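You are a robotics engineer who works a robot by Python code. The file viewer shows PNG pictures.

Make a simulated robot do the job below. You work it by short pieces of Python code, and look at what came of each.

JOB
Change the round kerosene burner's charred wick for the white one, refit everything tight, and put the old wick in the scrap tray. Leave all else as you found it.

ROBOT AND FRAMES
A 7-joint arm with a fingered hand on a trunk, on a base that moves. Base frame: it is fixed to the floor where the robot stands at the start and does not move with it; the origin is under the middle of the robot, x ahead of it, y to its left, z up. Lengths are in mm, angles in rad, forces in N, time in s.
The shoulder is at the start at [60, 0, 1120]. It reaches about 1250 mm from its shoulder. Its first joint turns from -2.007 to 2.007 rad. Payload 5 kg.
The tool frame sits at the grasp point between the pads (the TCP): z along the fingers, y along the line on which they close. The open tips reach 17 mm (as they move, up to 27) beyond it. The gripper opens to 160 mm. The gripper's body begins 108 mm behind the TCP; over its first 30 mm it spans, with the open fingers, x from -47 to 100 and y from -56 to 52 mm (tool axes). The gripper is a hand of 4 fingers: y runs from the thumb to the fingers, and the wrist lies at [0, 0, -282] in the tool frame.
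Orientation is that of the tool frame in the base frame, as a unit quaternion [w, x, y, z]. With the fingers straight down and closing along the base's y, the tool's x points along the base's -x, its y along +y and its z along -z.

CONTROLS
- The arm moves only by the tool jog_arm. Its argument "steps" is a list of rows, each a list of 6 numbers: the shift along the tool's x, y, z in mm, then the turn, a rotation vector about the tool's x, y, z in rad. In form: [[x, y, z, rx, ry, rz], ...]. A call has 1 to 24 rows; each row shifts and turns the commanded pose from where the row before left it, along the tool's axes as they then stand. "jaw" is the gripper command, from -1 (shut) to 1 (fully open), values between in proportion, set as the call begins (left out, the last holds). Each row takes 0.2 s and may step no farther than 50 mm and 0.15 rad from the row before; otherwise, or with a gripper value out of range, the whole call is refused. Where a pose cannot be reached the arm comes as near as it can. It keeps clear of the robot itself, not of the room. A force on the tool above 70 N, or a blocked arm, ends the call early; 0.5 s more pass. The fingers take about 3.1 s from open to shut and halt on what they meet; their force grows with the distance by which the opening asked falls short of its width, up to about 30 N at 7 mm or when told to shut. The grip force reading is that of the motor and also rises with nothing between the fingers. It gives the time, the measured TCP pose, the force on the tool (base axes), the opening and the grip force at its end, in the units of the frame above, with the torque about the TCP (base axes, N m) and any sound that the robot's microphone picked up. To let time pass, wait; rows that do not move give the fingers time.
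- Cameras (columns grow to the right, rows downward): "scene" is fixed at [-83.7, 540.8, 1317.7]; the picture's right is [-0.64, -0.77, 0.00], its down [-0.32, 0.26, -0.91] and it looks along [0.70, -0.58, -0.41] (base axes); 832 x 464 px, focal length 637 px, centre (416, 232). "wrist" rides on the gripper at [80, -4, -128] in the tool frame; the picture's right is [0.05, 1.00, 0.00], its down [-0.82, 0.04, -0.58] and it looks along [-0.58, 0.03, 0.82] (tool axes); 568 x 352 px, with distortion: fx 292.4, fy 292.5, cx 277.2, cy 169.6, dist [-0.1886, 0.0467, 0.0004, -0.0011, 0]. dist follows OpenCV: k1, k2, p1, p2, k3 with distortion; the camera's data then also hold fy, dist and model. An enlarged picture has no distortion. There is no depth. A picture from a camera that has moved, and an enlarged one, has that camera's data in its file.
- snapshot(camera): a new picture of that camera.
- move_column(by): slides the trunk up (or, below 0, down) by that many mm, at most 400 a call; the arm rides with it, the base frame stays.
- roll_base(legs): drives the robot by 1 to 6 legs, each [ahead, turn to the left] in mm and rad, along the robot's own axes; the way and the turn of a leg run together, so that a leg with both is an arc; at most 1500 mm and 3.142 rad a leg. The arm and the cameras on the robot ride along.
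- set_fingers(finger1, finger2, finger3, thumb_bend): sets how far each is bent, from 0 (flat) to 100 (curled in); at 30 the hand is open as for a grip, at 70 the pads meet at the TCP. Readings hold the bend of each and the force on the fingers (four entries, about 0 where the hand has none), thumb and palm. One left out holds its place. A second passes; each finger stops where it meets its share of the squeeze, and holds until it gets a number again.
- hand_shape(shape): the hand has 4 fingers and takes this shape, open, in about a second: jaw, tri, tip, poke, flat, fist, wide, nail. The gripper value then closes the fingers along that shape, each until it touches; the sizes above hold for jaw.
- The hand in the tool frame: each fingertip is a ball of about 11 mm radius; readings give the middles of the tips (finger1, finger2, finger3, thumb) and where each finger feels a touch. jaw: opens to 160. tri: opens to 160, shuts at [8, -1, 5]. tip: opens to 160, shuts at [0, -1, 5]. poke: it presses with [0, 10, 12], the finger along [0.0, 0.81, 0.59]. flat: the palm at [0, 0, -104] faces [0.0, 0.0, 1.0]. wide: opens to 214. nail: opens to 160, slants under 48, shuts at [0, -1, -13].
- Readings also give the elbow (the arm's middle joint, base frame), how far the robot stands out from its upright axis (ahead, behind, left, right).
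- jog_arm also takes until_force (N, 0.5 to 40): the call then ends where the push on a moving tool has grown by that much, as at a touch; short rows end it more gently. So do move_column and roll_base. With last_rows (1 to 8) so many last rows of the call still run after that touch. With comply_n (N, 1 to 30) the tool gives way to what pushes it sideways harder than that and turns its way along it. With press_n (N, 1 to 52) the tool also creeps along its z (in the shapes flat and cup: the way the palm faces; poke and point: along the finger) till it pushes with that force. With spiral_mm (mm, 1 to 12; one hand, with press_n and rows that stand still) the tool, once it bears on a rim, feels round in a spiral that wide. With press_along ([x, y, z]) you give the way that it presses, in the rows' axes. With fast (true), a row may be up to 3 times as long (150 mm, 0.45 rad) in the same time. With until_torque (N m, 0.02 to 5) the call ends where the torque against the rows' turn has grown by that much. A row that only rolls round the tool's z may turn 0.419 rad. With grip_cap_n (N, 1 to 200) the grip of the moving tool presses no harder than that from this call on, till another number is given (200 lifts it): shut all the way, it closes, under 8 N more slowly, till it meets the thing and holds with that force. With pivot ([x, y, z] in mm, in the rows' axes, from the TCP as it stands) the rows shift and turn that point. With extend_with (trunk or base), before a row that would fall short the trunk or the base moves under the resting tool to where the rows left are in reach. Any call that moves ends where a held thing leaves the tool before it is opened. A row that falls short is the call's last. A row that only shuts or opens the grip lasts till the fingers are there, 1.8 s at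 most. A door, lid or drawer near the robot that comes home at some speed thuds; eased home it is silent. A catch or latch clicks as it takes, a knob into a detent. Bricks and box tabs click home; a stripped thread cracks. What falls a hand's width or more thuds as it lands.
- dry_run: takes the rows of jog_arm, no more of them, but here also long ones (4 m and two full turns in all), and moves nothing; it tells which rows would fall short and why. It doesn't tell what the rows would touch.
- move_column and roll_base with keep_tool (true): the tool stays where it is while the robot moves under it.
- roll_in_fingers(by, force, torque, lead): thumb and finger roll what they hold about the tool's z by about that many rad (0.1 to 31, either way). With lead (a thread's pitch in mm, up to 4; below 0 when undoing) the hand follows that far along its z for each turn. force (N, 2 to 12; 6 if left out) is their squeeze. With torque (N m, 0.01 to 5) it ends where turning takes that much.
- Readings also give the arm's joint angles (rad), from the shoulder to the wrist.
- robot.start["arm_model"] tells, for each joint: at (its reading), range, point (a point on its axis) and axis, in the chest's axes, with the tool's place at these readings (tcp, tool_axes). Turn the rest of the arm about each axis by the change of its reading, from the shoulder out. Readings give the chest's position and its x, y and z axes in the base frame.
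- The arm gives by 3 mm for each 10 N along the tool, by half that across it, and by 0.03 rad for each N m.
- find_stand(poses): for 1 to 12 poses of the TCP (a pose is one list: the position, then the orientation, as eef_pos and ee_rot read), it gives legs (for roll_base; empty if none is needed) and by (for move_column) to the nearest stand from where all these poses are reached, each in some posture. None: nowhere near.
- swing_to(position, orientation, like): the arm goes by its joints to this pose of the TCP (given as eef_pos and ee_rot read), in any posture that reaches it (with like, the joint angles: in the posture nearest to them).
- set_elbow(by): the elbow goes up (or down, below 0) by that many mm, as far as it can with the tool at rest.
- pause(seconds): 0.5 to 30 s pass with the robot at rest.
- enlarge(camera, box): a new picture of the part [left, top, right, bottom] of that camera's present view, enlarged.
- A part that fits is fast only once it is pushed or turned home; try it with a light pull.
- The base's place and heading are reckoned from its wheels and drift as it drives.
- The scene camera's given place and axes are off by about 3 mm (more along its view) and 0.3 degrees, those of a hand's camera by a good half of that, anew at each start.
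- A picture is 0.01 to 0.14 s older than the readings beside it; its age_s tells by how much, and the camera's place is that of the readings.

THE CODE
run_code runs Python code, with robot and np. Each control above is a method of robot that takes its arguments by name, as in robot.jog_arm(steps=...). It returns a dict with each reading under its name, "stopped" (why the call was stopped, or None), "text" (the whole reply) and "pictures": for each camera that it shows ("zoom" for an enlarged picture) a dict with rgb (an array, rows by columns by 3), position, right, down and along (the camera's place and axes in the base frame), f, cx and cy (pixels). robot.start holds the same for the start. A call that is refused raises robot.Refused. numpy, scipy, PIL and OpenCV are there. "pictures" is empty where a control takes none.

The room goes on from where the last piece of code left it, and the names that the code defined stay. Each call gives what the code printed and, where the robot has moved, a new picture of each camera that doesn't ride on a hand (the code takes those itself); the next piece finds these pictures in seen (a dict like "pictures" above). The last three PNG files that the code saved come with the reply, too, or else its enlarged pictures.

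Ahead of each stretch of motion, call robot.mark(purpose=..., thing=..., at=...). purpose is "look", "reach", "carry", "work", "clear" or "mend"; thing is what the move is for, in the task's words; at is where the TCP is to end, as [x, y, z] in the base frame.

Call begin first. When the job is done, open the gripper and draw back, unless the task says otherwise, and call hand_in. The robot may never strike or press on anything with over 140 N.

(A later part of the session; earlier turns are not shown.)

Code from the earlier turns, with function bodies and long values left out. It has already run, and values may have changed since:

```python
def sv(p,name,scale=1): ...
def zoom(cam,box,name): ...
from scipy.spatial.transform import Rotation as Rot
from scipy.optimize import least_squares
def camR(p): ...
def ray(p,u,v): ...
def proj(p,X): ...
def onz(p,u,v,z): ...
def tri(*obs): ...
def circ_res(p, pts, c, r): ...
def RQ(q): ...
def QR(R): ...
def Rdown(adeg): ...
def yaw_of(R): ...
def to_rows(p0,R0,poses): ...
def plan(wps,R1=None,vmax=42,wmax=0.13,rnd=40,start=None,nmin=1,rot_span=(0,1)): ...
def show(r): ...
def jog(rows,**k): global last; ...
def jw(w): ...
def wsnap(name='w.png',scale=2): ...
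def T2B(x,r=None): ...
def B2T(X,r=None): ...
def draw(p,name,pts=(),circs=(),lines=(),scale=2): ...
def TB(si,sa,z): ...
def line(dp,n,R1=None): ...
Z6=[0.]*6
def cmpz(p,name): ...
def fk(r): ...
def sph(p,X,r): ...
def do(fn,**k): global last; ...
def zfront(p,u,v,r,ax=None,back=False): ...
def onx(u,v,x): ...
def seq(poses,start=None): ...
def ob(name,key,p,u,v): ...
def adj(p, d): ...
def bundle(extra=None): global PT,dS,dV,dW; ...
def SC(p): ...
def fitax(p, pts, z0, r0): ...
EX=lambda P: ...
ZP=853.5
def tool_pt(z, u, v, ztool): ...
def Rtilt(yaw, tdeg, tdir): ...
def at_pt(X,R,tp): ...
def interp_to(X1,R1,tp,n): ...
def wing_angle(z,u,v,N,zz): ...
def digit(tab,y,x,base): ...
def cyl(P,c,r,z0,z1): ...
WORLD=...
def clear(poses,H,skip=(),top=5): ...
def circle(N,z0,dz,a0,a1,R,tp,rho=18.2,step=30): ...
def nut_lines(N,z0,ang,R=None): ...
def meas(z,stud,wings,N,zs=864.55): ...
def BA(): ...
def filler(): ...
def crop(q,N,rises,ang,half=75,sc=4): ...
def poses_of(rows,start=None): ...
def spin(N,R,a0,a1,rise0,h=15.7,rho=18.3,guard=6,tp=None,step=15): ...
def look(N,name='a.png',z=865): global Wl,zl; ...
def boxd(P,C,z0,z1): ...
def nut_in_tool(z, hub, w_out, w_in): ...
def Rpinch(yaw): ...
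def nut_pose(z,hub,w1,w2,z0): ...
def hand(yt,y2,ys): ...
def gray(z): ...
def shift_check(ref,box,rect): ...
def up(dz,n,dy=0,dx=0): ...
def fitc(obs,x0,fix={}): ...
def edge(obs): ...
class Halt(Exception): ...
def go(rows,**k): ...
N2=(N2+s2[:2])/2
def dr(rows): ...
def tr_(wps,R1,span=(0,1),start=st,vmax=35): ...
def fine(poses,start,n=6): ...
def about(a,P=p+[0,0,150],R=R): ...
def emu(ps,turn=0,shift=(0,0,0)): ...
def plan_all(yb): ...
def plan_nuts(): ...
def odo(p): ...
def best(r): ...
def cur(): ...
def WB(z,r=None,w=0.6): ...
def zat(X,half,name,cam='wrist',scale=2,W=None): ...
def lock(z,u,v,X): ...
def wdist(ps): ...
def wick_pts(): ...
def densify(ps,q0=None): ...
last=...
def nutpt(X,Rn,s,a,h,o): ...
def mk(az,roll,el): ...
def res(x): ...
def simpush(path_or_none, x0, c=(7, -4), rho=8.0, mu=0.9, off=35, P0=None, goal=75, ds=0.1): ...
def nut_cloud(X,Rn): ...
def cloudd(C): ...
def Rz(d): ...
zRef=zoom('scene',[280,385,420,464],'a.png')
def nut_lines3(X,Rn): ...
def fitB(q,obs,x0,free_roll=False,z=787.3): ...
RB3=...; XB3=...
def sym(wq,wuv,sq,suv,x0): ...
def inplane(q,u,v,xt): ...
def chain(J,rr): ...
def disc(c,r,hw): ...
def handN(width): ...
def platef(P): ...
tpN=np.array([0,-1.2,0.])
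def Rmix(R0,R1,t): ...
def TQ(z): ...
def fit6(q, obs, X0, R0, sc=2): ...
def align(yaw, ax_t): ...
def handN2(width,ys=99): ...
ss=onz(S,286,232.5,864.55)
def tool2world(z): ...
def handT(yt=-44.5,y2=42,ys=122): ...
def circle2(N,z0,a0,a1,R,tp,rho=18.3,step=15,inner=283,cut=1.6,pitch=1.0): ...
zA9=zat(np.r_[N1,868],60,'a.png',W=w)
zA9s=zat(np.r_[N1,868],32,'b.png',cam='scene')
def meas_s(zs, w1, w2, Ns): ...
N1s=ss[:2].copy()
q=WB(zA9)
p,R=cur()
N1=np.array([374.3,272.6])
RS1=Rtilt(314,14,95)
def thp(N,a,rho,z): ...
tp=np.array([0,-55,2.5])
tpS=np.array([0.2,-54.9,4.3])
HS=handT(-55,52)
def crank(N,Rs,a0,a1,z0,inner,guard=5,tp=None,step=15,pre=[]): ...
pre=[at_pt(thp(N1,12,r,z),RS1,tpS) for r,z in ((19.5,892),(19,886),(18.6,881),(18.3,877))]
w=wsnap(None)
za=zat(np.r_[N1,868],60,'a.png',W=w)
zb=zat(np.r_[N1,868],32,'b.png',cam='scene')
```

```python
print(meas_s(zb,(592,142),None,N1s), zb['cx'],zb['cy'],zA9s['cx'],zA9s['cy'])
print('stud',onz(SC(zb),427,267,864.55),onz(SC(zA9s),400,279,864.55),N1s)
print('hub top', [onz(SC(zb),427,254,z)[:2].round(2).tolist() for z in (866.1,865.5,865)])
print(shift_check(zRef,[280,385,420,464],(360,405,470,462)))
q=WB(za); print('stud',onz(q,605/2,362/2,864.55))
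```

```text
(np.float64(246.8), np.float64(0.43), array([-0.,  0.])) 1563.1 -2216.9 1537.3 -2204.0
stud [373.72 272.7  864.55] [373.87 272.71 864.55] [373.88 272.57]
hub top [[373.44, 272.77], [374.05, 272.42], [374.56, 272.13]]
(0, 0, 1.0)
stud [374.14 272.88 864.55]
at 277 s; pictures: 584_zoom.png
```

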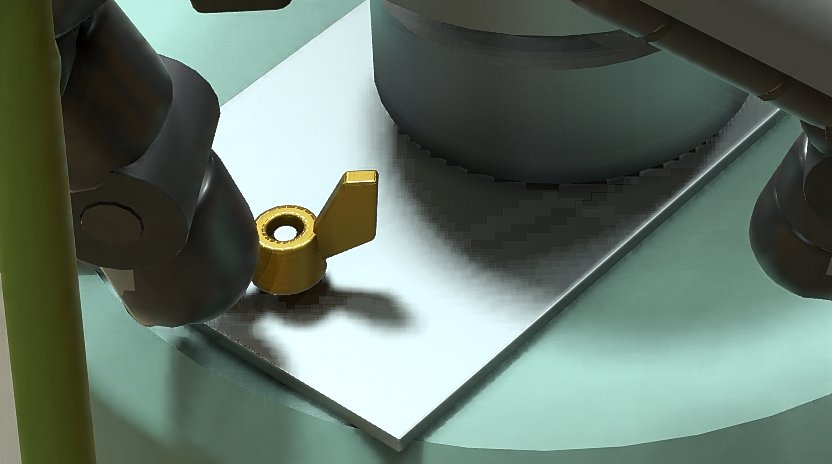

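```python
z0=873.3
for k in range(3):
    crank(N1,RS1,102,102-360,z0-k,283)
    if last['stopped']: break
w=wsnap(None); za=zat(np.r_[N1,868],60,'a.png',W=w); zb=zat(np.r_[N1,868],32,'b.png',cam='scene')
print(shift_check(zRef,[280,385,420,464],(360,405,470,462)))
```

```text
t 282.4 pos [328.1 251.7 885.4] yaw 314.6 z [0.0164, -0.2445, -0.9695] F [-3.8, 0.5, -0.8] M [0.01, 0.03, 0.1] w 84.9 gf 0.1 stop None
   ff [0.0, 0.0, 0.1, 0.0, 2.2, 0.1] tips [[29.9, 124.5, -15.1], [-0.3, 52.3, 6.5], [-29.9, 125.3, -14.3], [-0.2, -56.5, 3.6]] q [-0.284, 0.634, 0.834, 2.037, -0.81, 1.0, -2.632]
   >> ['touch: [-, -, -, [10.4, -58.7, 5.0]]']
thumb [-4.64 16.64 18.3 ] angle 106 rho 17.3
t 287.7 pos [330.8 255.  884.3] yaw 314.8 z [0.0247, -0.2414, -0.9701] F [-1.8, 0.6, -0.3] M [0.03, 0.06, 0.06] w 85.4 gf 0.0 stop None
   ff [0.0, 0.1, 0.0, 0.0, 1.6, 0.0] tips [[29.9, 124.5, -15.1], [-0.3, 52.3, 6.5], [-29.9, 125.3, -14.3], [0.0, -58.0, 4.1]] q [-0.286, 0.634, 0.834, 2.037, -0.813, 0.991, -2.63]
   >> ['touch: [-, -, -, [11.1, -57.1, 5.8]]']
thumb [-3.27 20.12 18.06] angle 99 rho 20.4
t 293.0 pos [329.7 250.7 882.9] yaw 314.7 z [0.0227, -0.2406, -0.9704] F [-2.2, 0.8, -0.1] M [-0.01, 0.03, 0.08] w 85.7 gf 0.1 stop None
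   ff [0.1, 0.1, 0.0, 0.0, 2.3, 0.0] tips [[29.9, 124.5, -15.1], [-0.3, 52.3, 6.5], [-29.9, 125.3, -14.3], [-0.1, -57.7, 3.8]] q [-0.283, 0.632, 0.833, 2.044, -0.815, 0.986, -2.63]
   >> ['touch: [-, -, -, [10.7, -58.6, 5.7]]']
thumb [-4.61 16.99 16.74] angle 105 rho 17.6
(0, 0, 1.0)
at 293 s; pictures: scene, a.png, b.png
```

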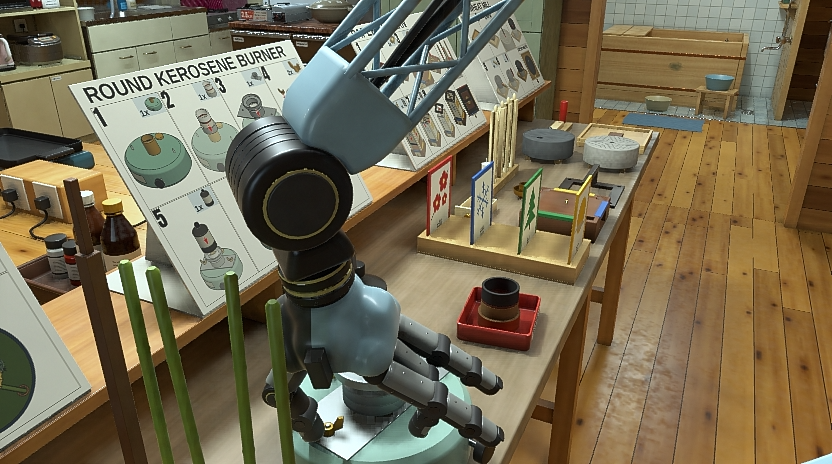

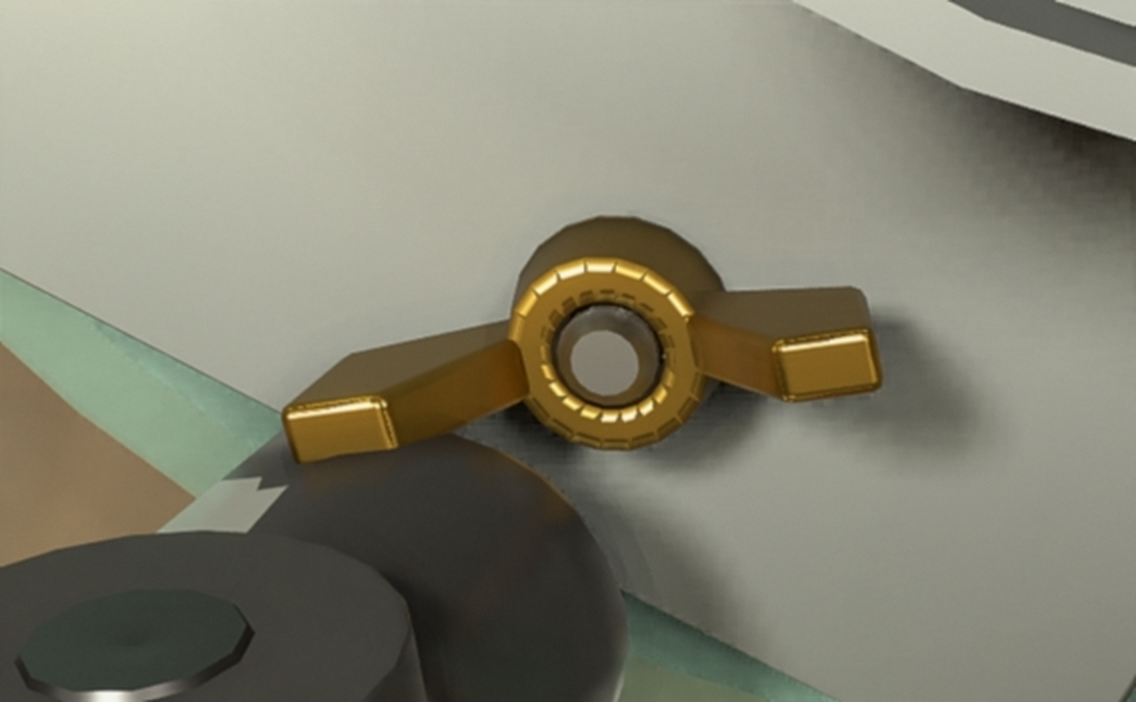

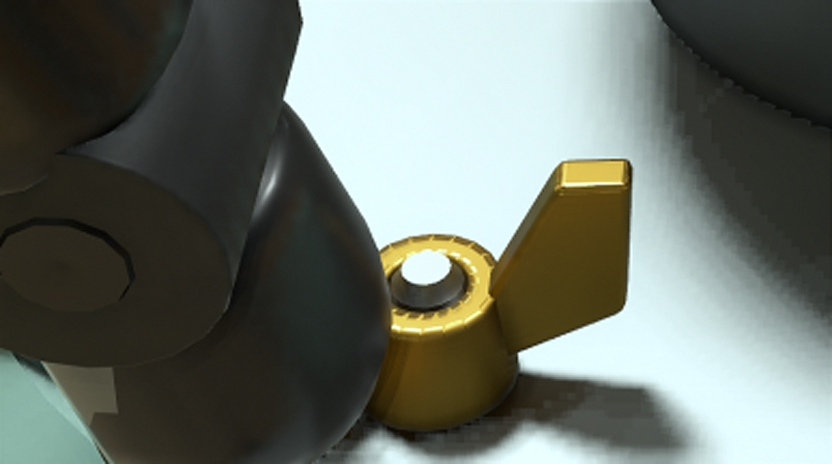

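```python
crank(N1,RS1,102,-10,870.3,283,guard=5,step=14)
if not last['stopped']:
    crank(N1,RS1,-10,-70,870.0,283,guard=3,step=6)
w=wsnap(None); za=zat(np.r_[N1,868],60,'a.png',W=w); zb=zat(np.r_[N1,868],32,'b.png',cam='scene')
print(shift_check(zRef,[280,385,420,464],(360,405,470,462)))
```

```text
t 295.1 pos [353.5 231.1 882.9] yaw 314.7 z [0.0235, -0.2388, -0.9708] F [0.2, 1.9, 0.7] M [-0.02, 0.03, 0.04] w 84.4 gf 0.1 stop None
   ff [0.1, 0.0, 0.1, 0.1, 1.8, 0.1] tips [[29.9, 124.5, -15.1], [-0.3, 52.3, 6.5], [-29.9, 125.3, -14.3], [-0.4, -55.7, 3.8]] q [-0.246, 0.641, 0.82, 2.021, -0.826, 0.986, -2.681]
   >> ['touch: [-, -, -, [1.2, -44.9, 6.3]]']
thumb [19.72 -2.77 16.43] angle 352 rho 19.9
t 297.3 pos [345.1 221.  883.1] yaw 314.5 z [0.0187, -0.2434, -0.9697] F [2.5, 1.2, -0.7] M [0.04, -0.01, -0.1] w 82.4 gf 0.0 stop stopped in row 8: the force on the tool changed by as much as was asked; the commanded pose now lies on the row's line, as far along as the tool got
   ff [0.0, 0.0, 0.0, 0.1, 2.8, 0.1] tips [[29.9, 124.5, -15.1], [-0.3, 52.3, 6.5], [-29.9, 125.3, -14.3], [-0.3, -54.3, 4.1]] q [-0.232, 0.627, 0.822, 2.047, -0.822, 0.979, -2.681]
   >> ['touch: [-, -, -, [-8.8, -46.7, 2.1]]', "stopped in row 8: the force on the tool changed by as much as was asked; the commanded pose now lies on the row's line, as far along as the tool got"]
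thumb [ 11.35 -13.1   16.11] angle 311 rho 17.3
(0, 0, 0.96)
at 297 s; pictures: scene, a.png, b.png
```

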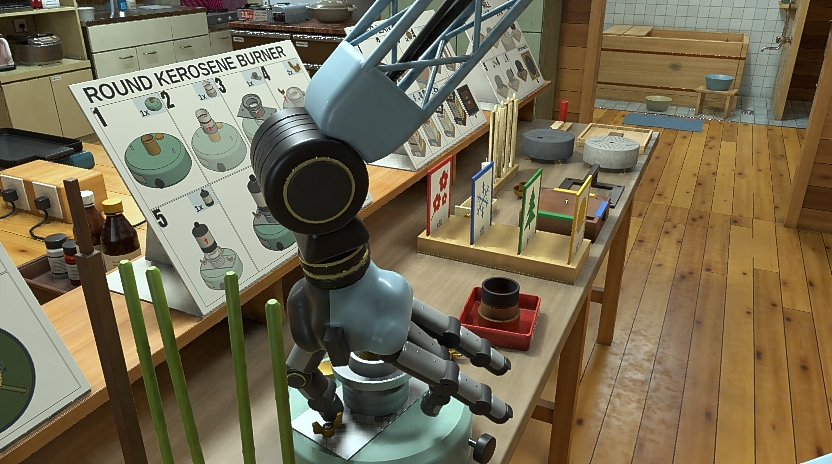

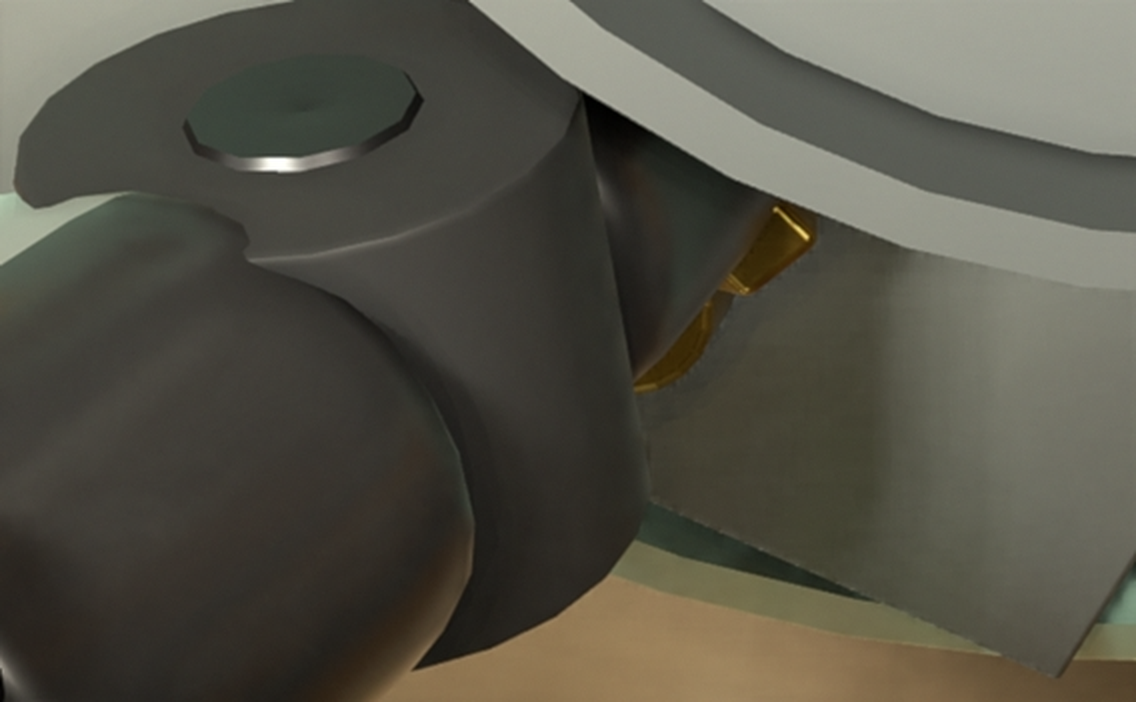

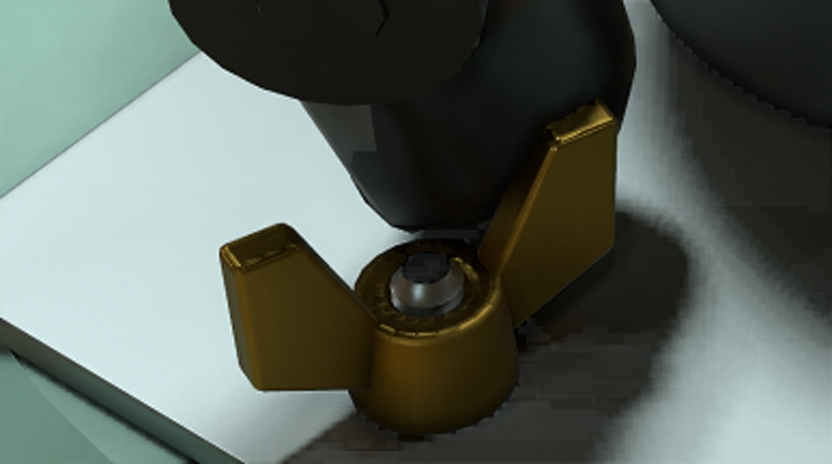

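```python
print(meas_s(zb,(581,122),(260,246),N1s))
def stepturn(N,Rs,a,da,z,inner,n=1):
    # relative rows along the circle, from commanded angle a
    ps=circle2(N,z,a,a+da,Rs,tpS,inner=inner,step=abs(da)/n)
    return to_rows(ps[0][0],ps[0][1],ps[1:])
aa=310
for k in range(2):
    jog(stepturn(N1,RS1,aa,-5,870,283)+[Z6,Z6],until_force=4); aa-=5
    if last['stopped'] or last['finger forces'][4]>4.5: break
zb=zat(np.r_[N1,868],32,'b.png',cam='scene')
print(shift_check(zRef,[280,385,420,464],(360,405,470,462)))
```

```text
(np.float64(261.4), np.float64(-0.35), array([-2.1,  1.1,  0.8, -1. ]))
t 298.1 pos [344.4 219.9 883.4] yaw 314.5 z [0.0179, -0.2452, -0.9693] F [3.1, 0.2, -1.5] M [0.01, 0.02, -0.12] w 82.8 gf 0.0 stop None
   ff [0.2, 0.0, 0.1, 0.0, 3.5, 0.0] tips [[29.9, 124.5, -15.1], [-0.3, 52.3, 6.5], [-29.9, 125.3, -14.3], [0.1, -55.2, 3.6]] q [-0.232, 0.625, 0.822, 2.049, -0.822, 0.981, -2.679]
   >> ['mean force: [3.67, 0.54, -1.34]', 'touch: [-, -, -, [-7.3, -48.6, 1.4]]']
t 299.0 pos [342.4 220.  884.2] yaw 314.3 z [0.0185, -0.2434, -0.9698] F [3.5, 1.6, 0.6] M [-0.01, -0.04, -0.12] w 84.4 gf 0.1 stop None
   ff [0.0, 0.0, 0.1, 0.0, 4.0, 0.0] tips [[29.9, 124.5, -15.1], [-0.3, 52.3, 6.5], [-29.9, 125.3, -14.3], [0.1, -55.2, 3.6]] q [-0.23, 0.621, 0.824, 2.053, -0.822, 0.977, -2.677]
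   >> ['mean force: [4.4, 0.92, 0.14]', 'touch: [-, -, -, [-8.4, -49.5, 3.3]]']
(0, 0, 0.95)
at 299 s; pictures: scene, b.png
```

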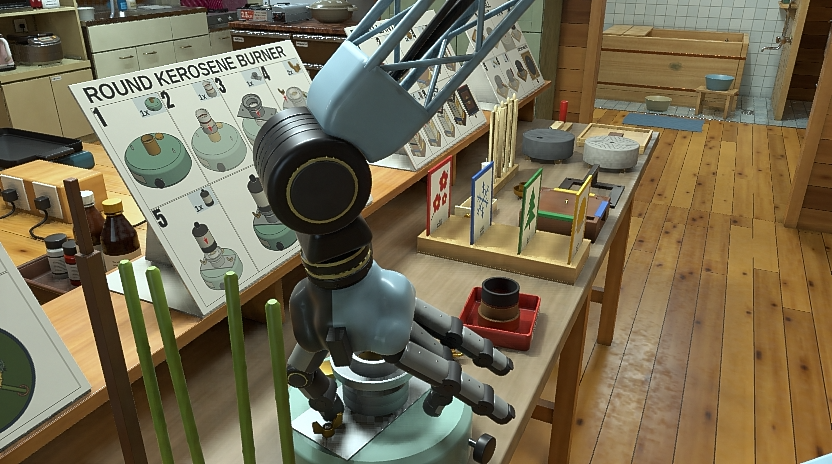

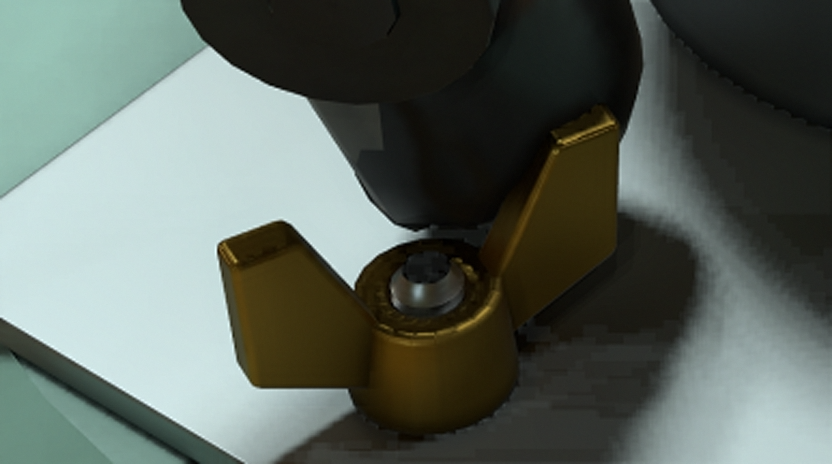

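```python
print(meas_s(zb,(586,126),(257,242),N1s))
jog(stepturn(N1,RS1,aa,-5,870,283)+[Z6,Z6],until_force=2.5); aa-=5
zb=zat(np.r_[N1,868],32,'b.png',cam='scene')
print(shift_check(zRef,[280,385,420,464],(360,405,470,462)))
```

```text
(np.float64(258.8), np.float64(-0.36), array([-3.9,  1.6,  0.8, -1.4]))
t 299.7 pos [342.6 219.3 882.3] yaw 314.3 z [0.0211, -0.2424, -0.97] F [5.5, 1.0, -0.2] M [0.03, -0.04, -0.18] w 84.1 gf 0.1 stop None
   ff [0.0, 0.0, 0.0, 0.0, 4.7, 0.0] tips [[29.9, 124.5, -15.1], [-0.3, 52.3, 6.5], [-29.9, 125.3, -14.3], [0.1, -55.2, 3.6]] q [-0.229, 0.62, 0.824, 2.058, -0.822, 0.972, -2.676]
   >> ['mean force: [4.53, 1.61, 0.58]', 'touch: [-, -, -, [-8.4, -50.2, 0.9]]']
(0, 0, 0.94)
at 300 s; pictures: scene, b.png
```

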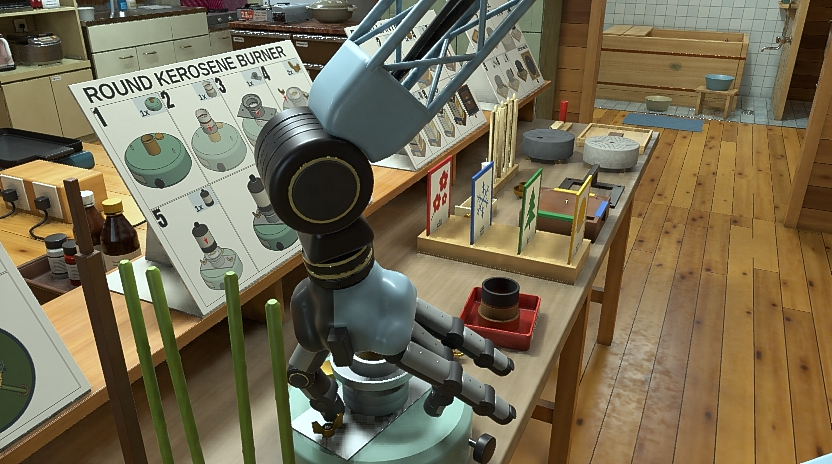

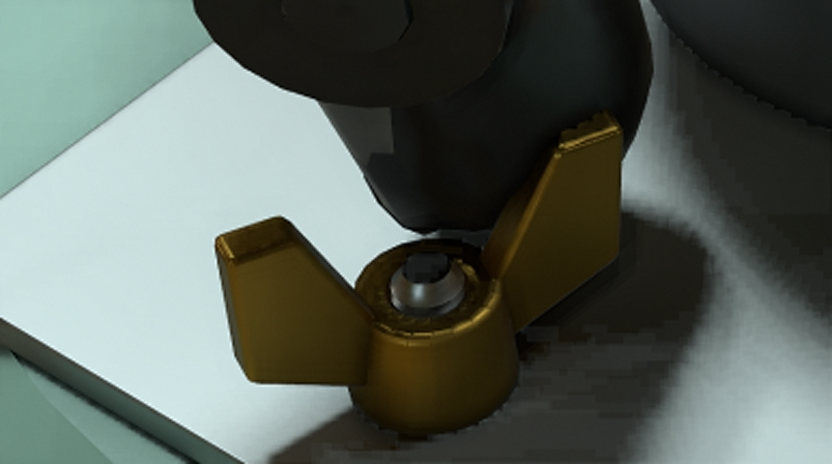

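```python
print(meas_s(zb,(590,131),(254,237),N1s))
p,R=cur()
robot.mark(purpose='clear',thing='wing nut (left stud)',at=at_pt(thp(N1,345,20,872),RS1,tpS)[0].round(1).tolist())
jog(stepturn(N1,RS1,aa,45,870,283,n=3),until_force=7)
zb2=zat(np.r_[N1,868],32,'b.png',cam='scene')
w=wsnap(None); za=zat(np.r_[N1,868],60,'a.png',W=w)
```

```text
(np.float64(256.0), np.float64(-0.38), array([-4.9,  1.7,  1. , -1.5]))
t 300.8 pos [350.  228.2 883.7] yaw 314.7 z [0.0167, -0.2444, -0.9695] F [-0.7, 0.4, 0.6] M [-0.01, 0.0, 0.02] w 80.6 gf 0.1 stop None
   ff [0.0, 0.0, 0.0, 0.1, 0.0, 0.1] tips [[29.9, 124.5, -15.1], [-0.3, 52.3, 6.5], [-29.9, 125.3, -14.3], [0.1, -52.1, 4.0]] q [-0.244, 0.639, 0.82, 2.025, -0.822, 0.993, -2.684]
at 301 s; pictures: scene, b.png, a.png
```

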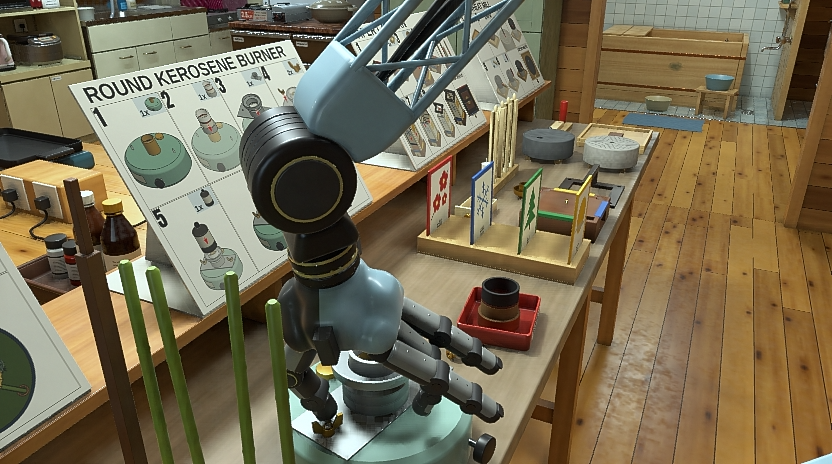

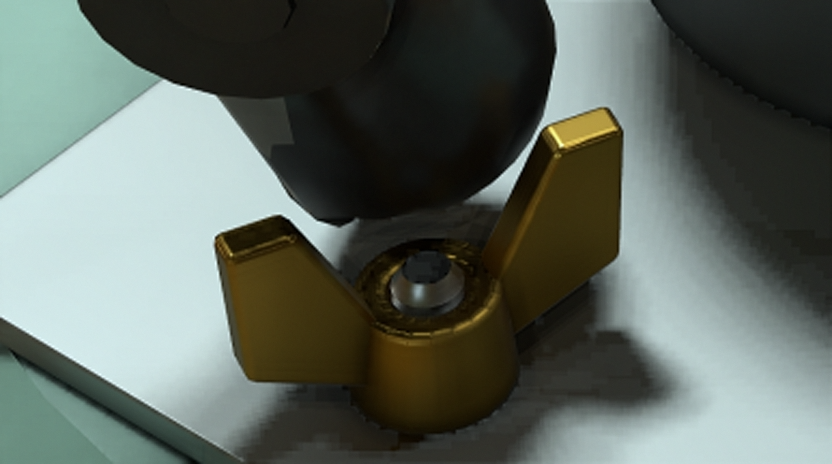

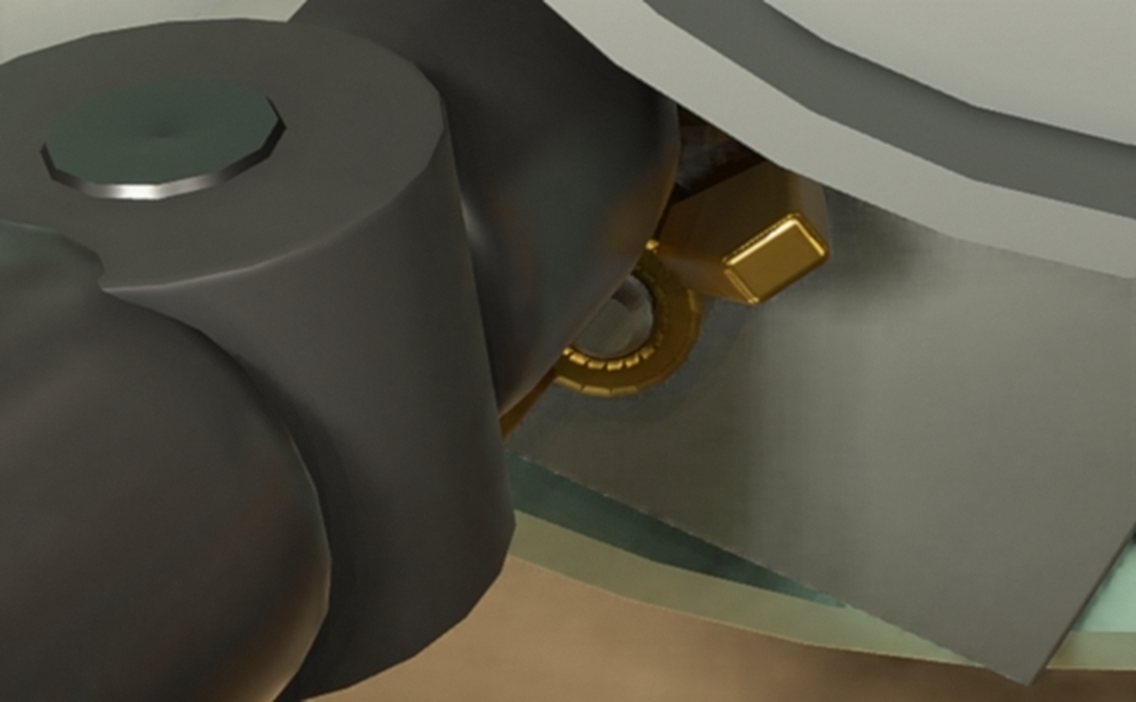

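```python
WORLD['nutA']=cloudd(nut_cloud(np.r_[N1,ZP],Rz(256)))
p,R=cur()
cB_=XB3+RB3[:,2]*13.3; print(cB_)
RBp=Rtilt(263.3,3.0,353.3)
tB=at_pt([cB_[0],cB_[1],822],RBp,tpN)[0]
print(clear([at_pt([cB_[0],cB_[1],z],RBp,tpN) for z in (822,800,781)],handN(44),skip=('table','nutB'),top=4))
rows=plan([p+[-2,8,30],p+[0,8,82],np.array([440,70,950.]),tB+[-2,3,70],tB],RBp,vmax=42,rnd=30,rot_span=(0.15,0.75))
ps=densify(poses_of(rows)); print(len(rows),clear(ps[:24],HS,top=4)); print(clear(ps[24:],HS,top=4),clear(ps[24:],handN(44),top=3))
print(dr(rows))
```

```text
[462.11   2.78 787.3 ]
[(('thumb', 'tray'), 15.6), (('f3', 'tank'), 33.3), (('f3', 'plate'), 36.6), (('body', 'oldwick'), 41.6)]
14 [(('thumb', 'nutA'), 4.0), (('thumb', 'plate'), 4.6), (('thumb', 'tank'), 7.1), (('thumb', 'collar'), 15.5)]
[(('thumb', 'table'), 19.4), (('thumb', 'tray'), 22.3), (('f2', 'table'), 26.6), (('f2', 'nutB'), 33.2)] [(('thumb', 'tray'), 22.3), (('f2', 'nutB'), 30.9), (('f3', 'tank'), 36.0)]
every row is in reach
at 301 s; pictures: scene
```

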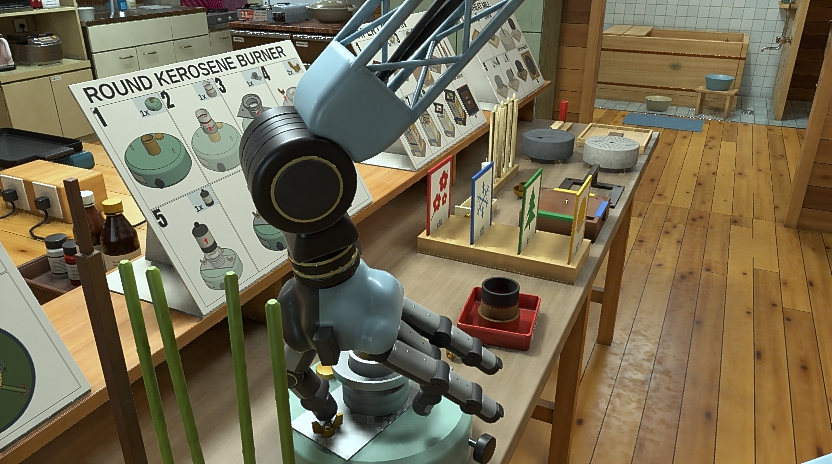

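```python
def Rhor(psi,pitch=0.):
    z=np.array([np.cos(np.radians(psi))*np.cos(np.radians(pitch)),np.sin(np.radians(psi))*np.cos(np.radians(pitch)),-np.sin(np.radians(pitch))])
    y=np.array([np.sin(np.radians(psi)),-np.cos(np.radians(psi)),0]); return np.c_[np.cross(y,z),y,z]
print(Rhor(50))
def longrows(wps,start=None):
    p,R=start or cur(); out=[]
    for q,Rq in wps:
        out.append([*(R.T@(q-p)).tolist(),*Rot.from_matrix(R.T@Rq).as_rotvec().tolist()]); p,R=q,Rq
    return out
p,R=cur()
xb=np.array([-13.3,-1,-4.])
HB=handN2(30,94)
for psi in (35,45,55,65,75):
    Rh=Rhor(psi); ps=[at_pt([*N2,z],Rh,xb) for z in (900,875,858)]
    wp=[(p+[0,8,82],R),(tB+[0,0,100],RBp),(tB,RBp),(tB+[-30,0,90],RBp),ps[0],ps[-1]]
    print(psi,clear(ps,HB,skip=('nutB',),top=5)); print('   ',robot.dry_run(steps=longrows(wp))['text'].split('\n')[0][:400])
```

```text
[[ 0.    0.77  0.64]
 [ 0.   -0.64  0.77]
 [ 1.    0.   -0.  ]]
35 [(('thumb', 'collar'), -5.5), (('thumb', 'neck'), -0.0), (('thumb', 'plate'), 5.0), (('thumb', 'newwick'), 5.5), (('thumb', 'tank'), 6.3)]
    would fall short: row 5, 6 (row 5: joint 4 at its end (1 is at the shoulder); short by 59.0 mm and 1.274 rad; another posture of the arm reaches the last pose; with extend_with the robot looks for a place from which the rows are in reach)
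45 [(('thumb', 'collar'), -2.4), (('thumb', 'plate'), 5.0), (('thumb', 'tank'), 6.5), (('thumb', 'neck'), 9.1), (('f2', 'tank'), 9.3)]
    would fall short: row 5, 6 (row 5: joint 4 at its end (1 is at the shoulder); short by 63.0 mm and 1.414 rad; another posture of the arm reaches the last pose; with extend_with the robot looks for a place from which the rows are in reach)
55 [(('thumb', 'plate'), 5.0), (('thumb', 'tank'), 6.8), (('thumb', 'collar'), 6.8), (('f2', 'plate'), 9.2), (('f2', 'tank'), 9.3)]
    would fall short: row 5, 6 (row 5: joint 4, 5 at its end (1 is at the shoulder); short by 65.0 mm and 1.501 rad; another posture of the arm reaches the last pose; with extend_with the robot looks for a place from which the rows are in reach)
65 [(('thumb', 'plate'), 5.0), (('thumb', 'tank'), 7.3), (('f2', 'plate'), 8.2), (('f2', 'tank'), 9.2), (('thumb', 'collar'), 14.3)]
    would fall short: row 5, 6 (row 5: joint 4, 5 at its end (1 is at the shoulder); short by 67.0 mm and 1.606 rad; another posture of the arm reaches the last pose; with extend_with the robot looks for a place from which the rows are in reach)
75 [(('thumb', 'plate'), 5.0), (('f2', 'plate'), 7.3), (('thumb', 'tank'), 7.5), (('f2', 'tank'), 9.2), (('f3', 'chimney'), 16.7)]
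    would fall short: row 5, 6 (row 5: the arm would meet the robot's body; short by 71.0 mm and 1.763 rad; another posture of the arm reaches the last pose; with extend_with the robot looks for a place from which the rows are in reach)
at 301 s; pictures: scene
```

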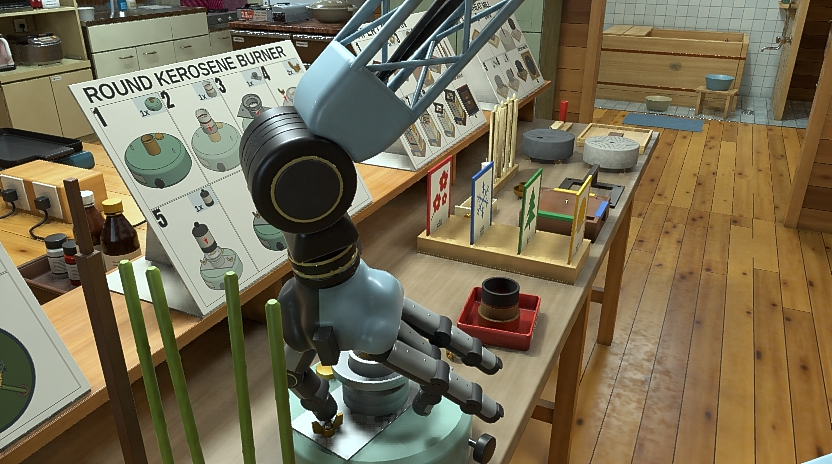

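```python
p,R=cur()
for psi in (60,68):
    Rh=Rhor(psi); ps=[at_pt([*N2,z],Rh,xb) for z in (900,875,858)]
    top=np.array([440,20,975.])
    wp=[(p+[0,8,82],R),(tB+[0,0,100],RBp),(tB,RBp),(top,RBp),(top,Rdown(180)),(top,Rdown(100)),(top*0.5+0.5*(ps[0][0]+[0,0,50]),Rtilt(psi,45,psi+180)),(ps[0][0]+[-5,-10,20],Rh),ps[-1]]
    print(psi,clear(ps,HB,skip=('nutB',),top=6)); print('   ',robot.dry_run(steps=longrows(wp))['text'][:700])
```

```text
60 [(('thumb', 'plate'), 5.0), (('thumb', 'tank'), 7.0), (('f2', 'plate'), 8.7), (('f2', 'tank'), 9.3), (('thumb', 'collar'), 11.2), (('thumb', 'neck'), 22.0)]
    every row is in reach
fingertips at the last pose, as now bent (base frame): [[510.0, 44.0, 902.0], [458.0, 99.0, 872.0], [510.0, 44.0, 842.0], [367.0, 150.0, 872.0]]
68 [(('thumb', 'plate'), 5.0), (('thumb', 'tank'), 7.3), (('f2', 'plate'), 7.9), (('f2', 'tank'), 9.2), (('thumb', 'collar'), 15.7), (('f3', 'chimney'), 19.4)]
    every row is in reach
fingertips at the last pose, as now bent (base frame): [[519.0, 59.0, 902.0], [460.0, 106.0, 872.0], [519.0, 59.0, 842.0], [363.0, 144.0, 872.0]]
at 301 s; pictures: scene
```

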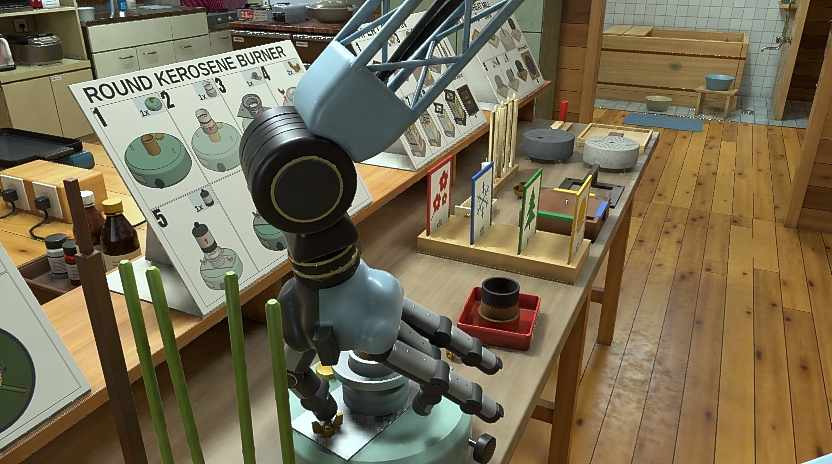

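```python
p,R=cur()
rows=plan([p+[-2,8,30],p+[0,8,82],np.array([440,70,950.]),tB+[-2,3,70],tB],RBp,vmax=42,rnd=30,rot_span=(0.15,0.75))
robot.mark(purpose='mend',thing='fallen wing nut',at=(tB-[0,0,42]).round(1).tolist())
go(rows[:3]); go(rows[3:]+[Z6],jaw=jw(43))
w=wsnap('w.png'); zB5=zat(cB_,60,'a.png',W=w); zb2=zat(np.r_[N1,868],32,'b.png',cam='scene')
```

```text
t 301.9 pos [352.7 232.4 954.2] yaw 312.7 z [0.0119, -0.2315, -0.9728] F [0.1, 0.9, 0.4] M [-0.01, 0.02, 0.03] w 82.5 gf 0.1 stop None
   ff [0.0, 0.0, 0.1, 0.0, 0.1, 0.0] tips [[29.9, 124.5, -15.1], [-0.3, 52.3, 6.5], [-29.9, 125.3, -14.3], [0.3, -54.1, 4.2]] q [-0.182, 0.543, 0.897, 1.981, -0.7, 1.08, -2.761]
t 304.7 pos [457.7   1.2 821.9] yaw 262.9 z [-0.0548, 0.0076, -0.9985] F [0.2, -1.0, 0.3] M [0.03, 0.0, -0.02] w 41.0 gf 0.1 stop None
   ff [0.0, 0.0, 0.0, 0.1, 0.1, 0.0] tips [[30.2, 122.5, -12.7], [-0.3, 31.9, -11.6], [-29.9, 125.3, -14.3], [0.5, -34.5, -13.4]] q [0.138, 0.728, 0.632, 1.918, -0.593, 0.754, -2.524]
at 305 s; pictures: scene, w.png, a.png, b.png
```

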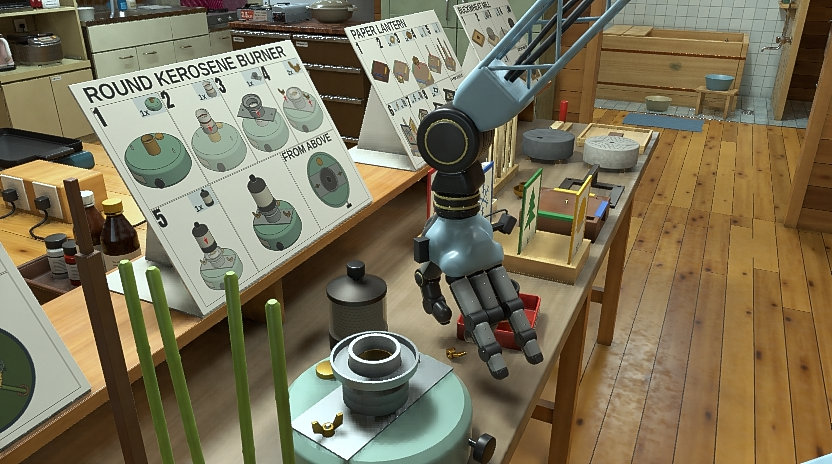

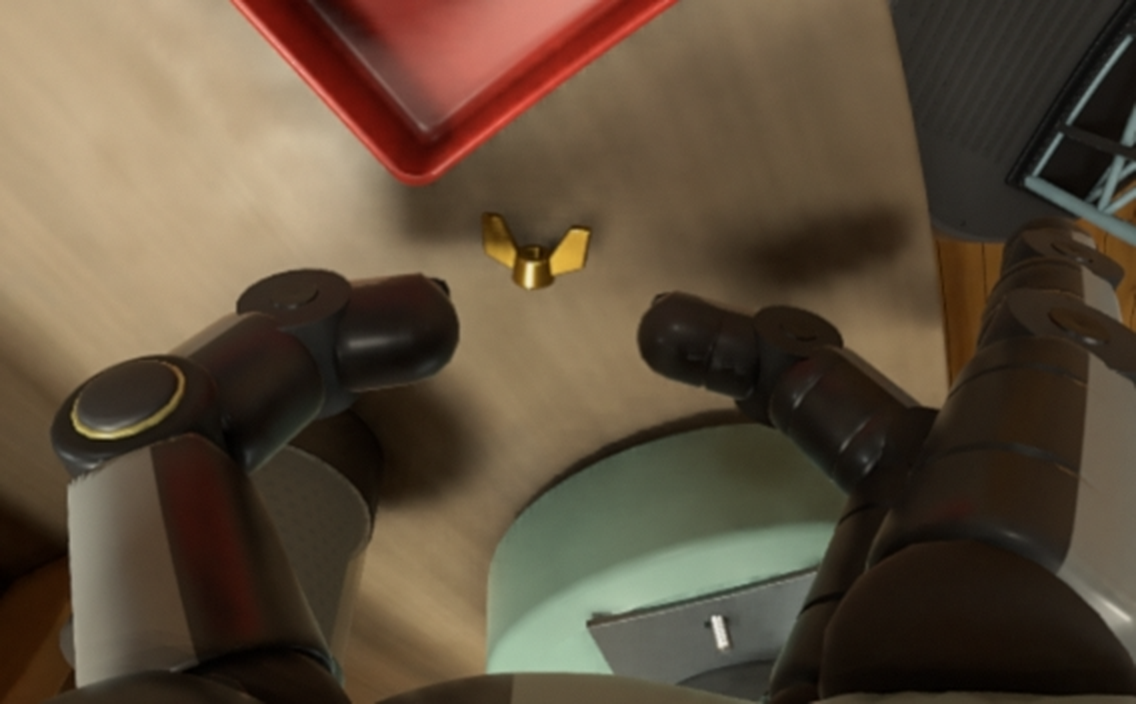

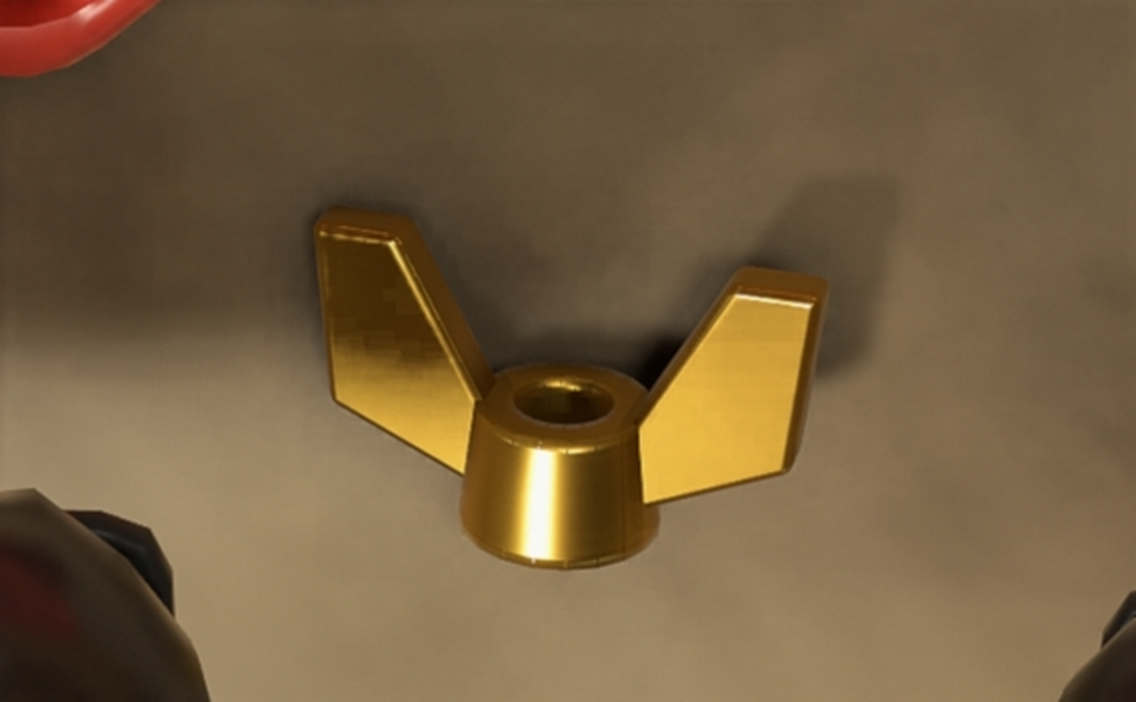

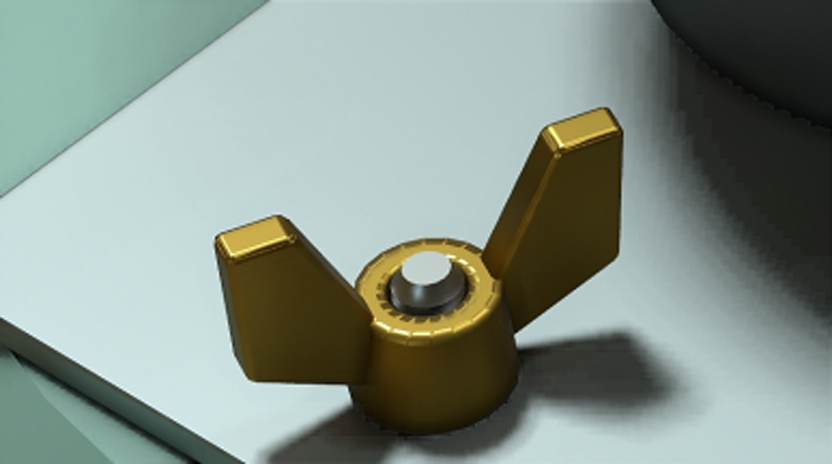

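```python
print(meas_s(zb2,(581,128),(255,236),N1s))
qB5=WB(zB5)
XB5,RB5=fitB(qB5,[(1,'it',(736,293)),(1,'ot',(816,299)),(1,'ob',(788,473)),(-1,'it',(398,238)),(-1,'ot',(317,229)),(-1,'ob',(333,400))],(463,16,263))
cB_=XB5+RB5[:,2]*13.0; azB=np.degrees(np.arctan2(RB5[1,2],RB5[0,2]))%360
RBp=Rtilt(azB,3.0,azB+90); tpN2=np.array([0,-1.3,0])
p,R=cur(); print(cB_,p+R@tpN2)
jog(seq([at_pt([cB_[0],cB_[1],z],RBp,tpN2) for z in (816,808,800,794,789,786)])+[Z6],until_force=3)
p,R=cur(); print(p+R@tpN2)
w=wsnap(None); zB6=zat(cB_,85,'a.png',W=w)
```

```text
(np.float64(257.6), np.float64(-0.14), array([ 2.3, -0.4,  1.4,  0.2]))
B [463.67  14.75] [263.32  16.62] [-1. -3.  4.  3.  0. -1. -2.  2. -2. -1.  1.  0.]
[462.15   1.84 787.3 ] [460.11   3.5  820.8 ]
t 306.7 pos [461.7  -0.7 787.2] yaw 262.9 z [-0.0493, 0.0045, -0.9988] F [0.8, 0.4, -0.1] M [0.02, 0.02, -0.01] w 41.1 gf 0.1 stop None
   ff [0.0, 0.0, 0.0, 0.0, 0.1, 0.0] tips [[29.9, 125.0, -14.6], [-0.3, 31.9, -11.6], [-29.9, 125.3, -14.3], [0.5, -34.5, -13.4]] q [0.106, 0.777, 0.59, 1.911, -0.639, 0.705, -2.492]
[464.74   1.77 786.88]
at 307 s; pictures: scene, a.png
```

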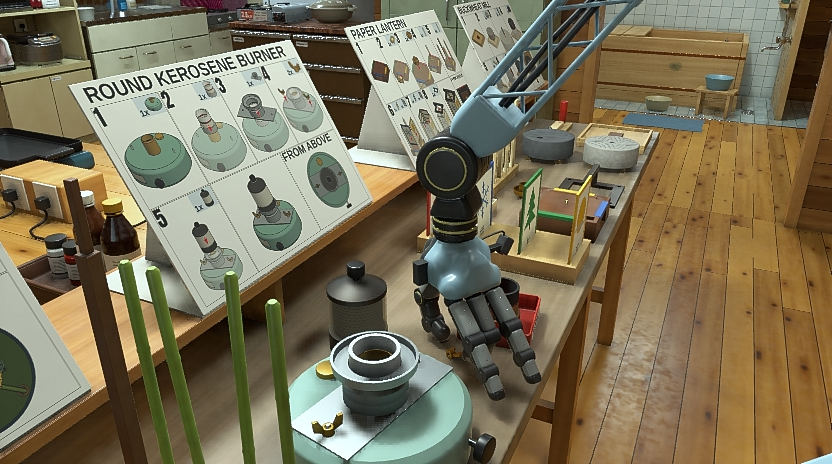

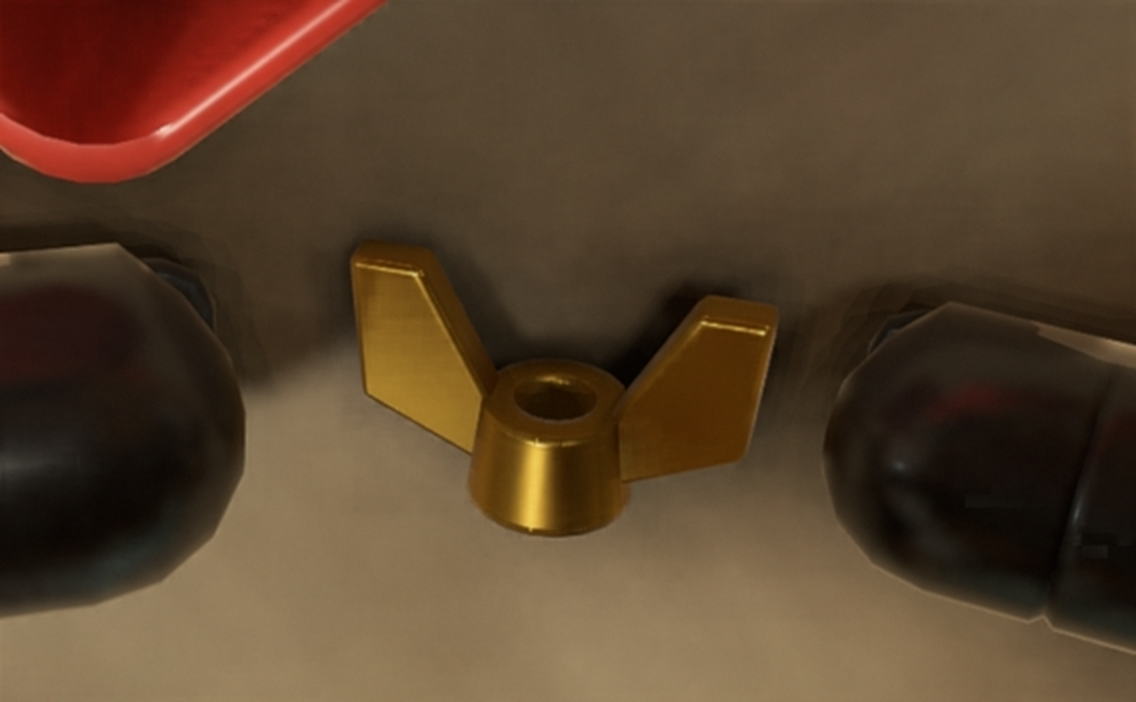

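```python
qt=tool2world(zB6)
XB6,RB6=fitB(qt,[(1,'it',(701,322)),(1,'ot',(771,331)),(1,'ob',(744,459)),(-1,'it',(422,270)),(-1,'ot',(353,262)),(-1,'ob',(365,394))],(463,16,263))
p,R=cur(); ct=R.T@(XB6+RB6[:,2]*13.0-p); print(ct)
v=R.T@np.array([0,0,-1.]); e=np.array([ct[0]-v[0]*7.5,ct[1]-v[1]*7.5+2.0,0]); print(e)
rows=[[*(v*2+e),0,0,0],[*(v*2),0,0,0]]+[[*(v*1),0,0,0]]*6
jog(rows,until_force=3)
p,R=cur(); print(p+R@tpN2)
w=wsnap(None); zB7=zat(cB_,85,'a.png',W=w)
```

```text
B [464.53  15.04] [263.4   16.62] [ 0. -3.  2.  0. -2.  2. -2.  2. -0. -1.  2. -0.]
[-0.15  0.46 -0.33]
[-0.14  2.83  0.  ]
t 308.9 pos [458.5  -0.6 778.9] yaw 263.0 z [-0.0494, 0.0016, -0.9988] F [-0.5, -0.8, 1.0] M [-0.03, -0.05, -0.03] w 41.9 gf 0.1 stop stopped in row 8: the force on the tool changed by as much as was asked; the commanded pose now lies on the row's line, as far along as the tool got
   ff [0.1, 0.0, 0.1, 0.0, 1.8, 0.0] tips [[29.9, 125.0, -14.6], [-0.3, 31.9, -11.6], [-29.9, 125.3, -14.3], [0.5, -34.5, -13.4]] q [0.099, 0.784, 0.579, 1.92, -0.651, 0.688, -2.48]
   >> ['touch: [-, -, -, [0.7, -34.3, -1.4]]', "stopped in row 8: the force on the tool changed by as much as was asked; the commanded pose now lies on the row's line, as far along as the tool got"]
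[461.46   1.7  778.56]
at 309 s; pictures: scene, a.png
```

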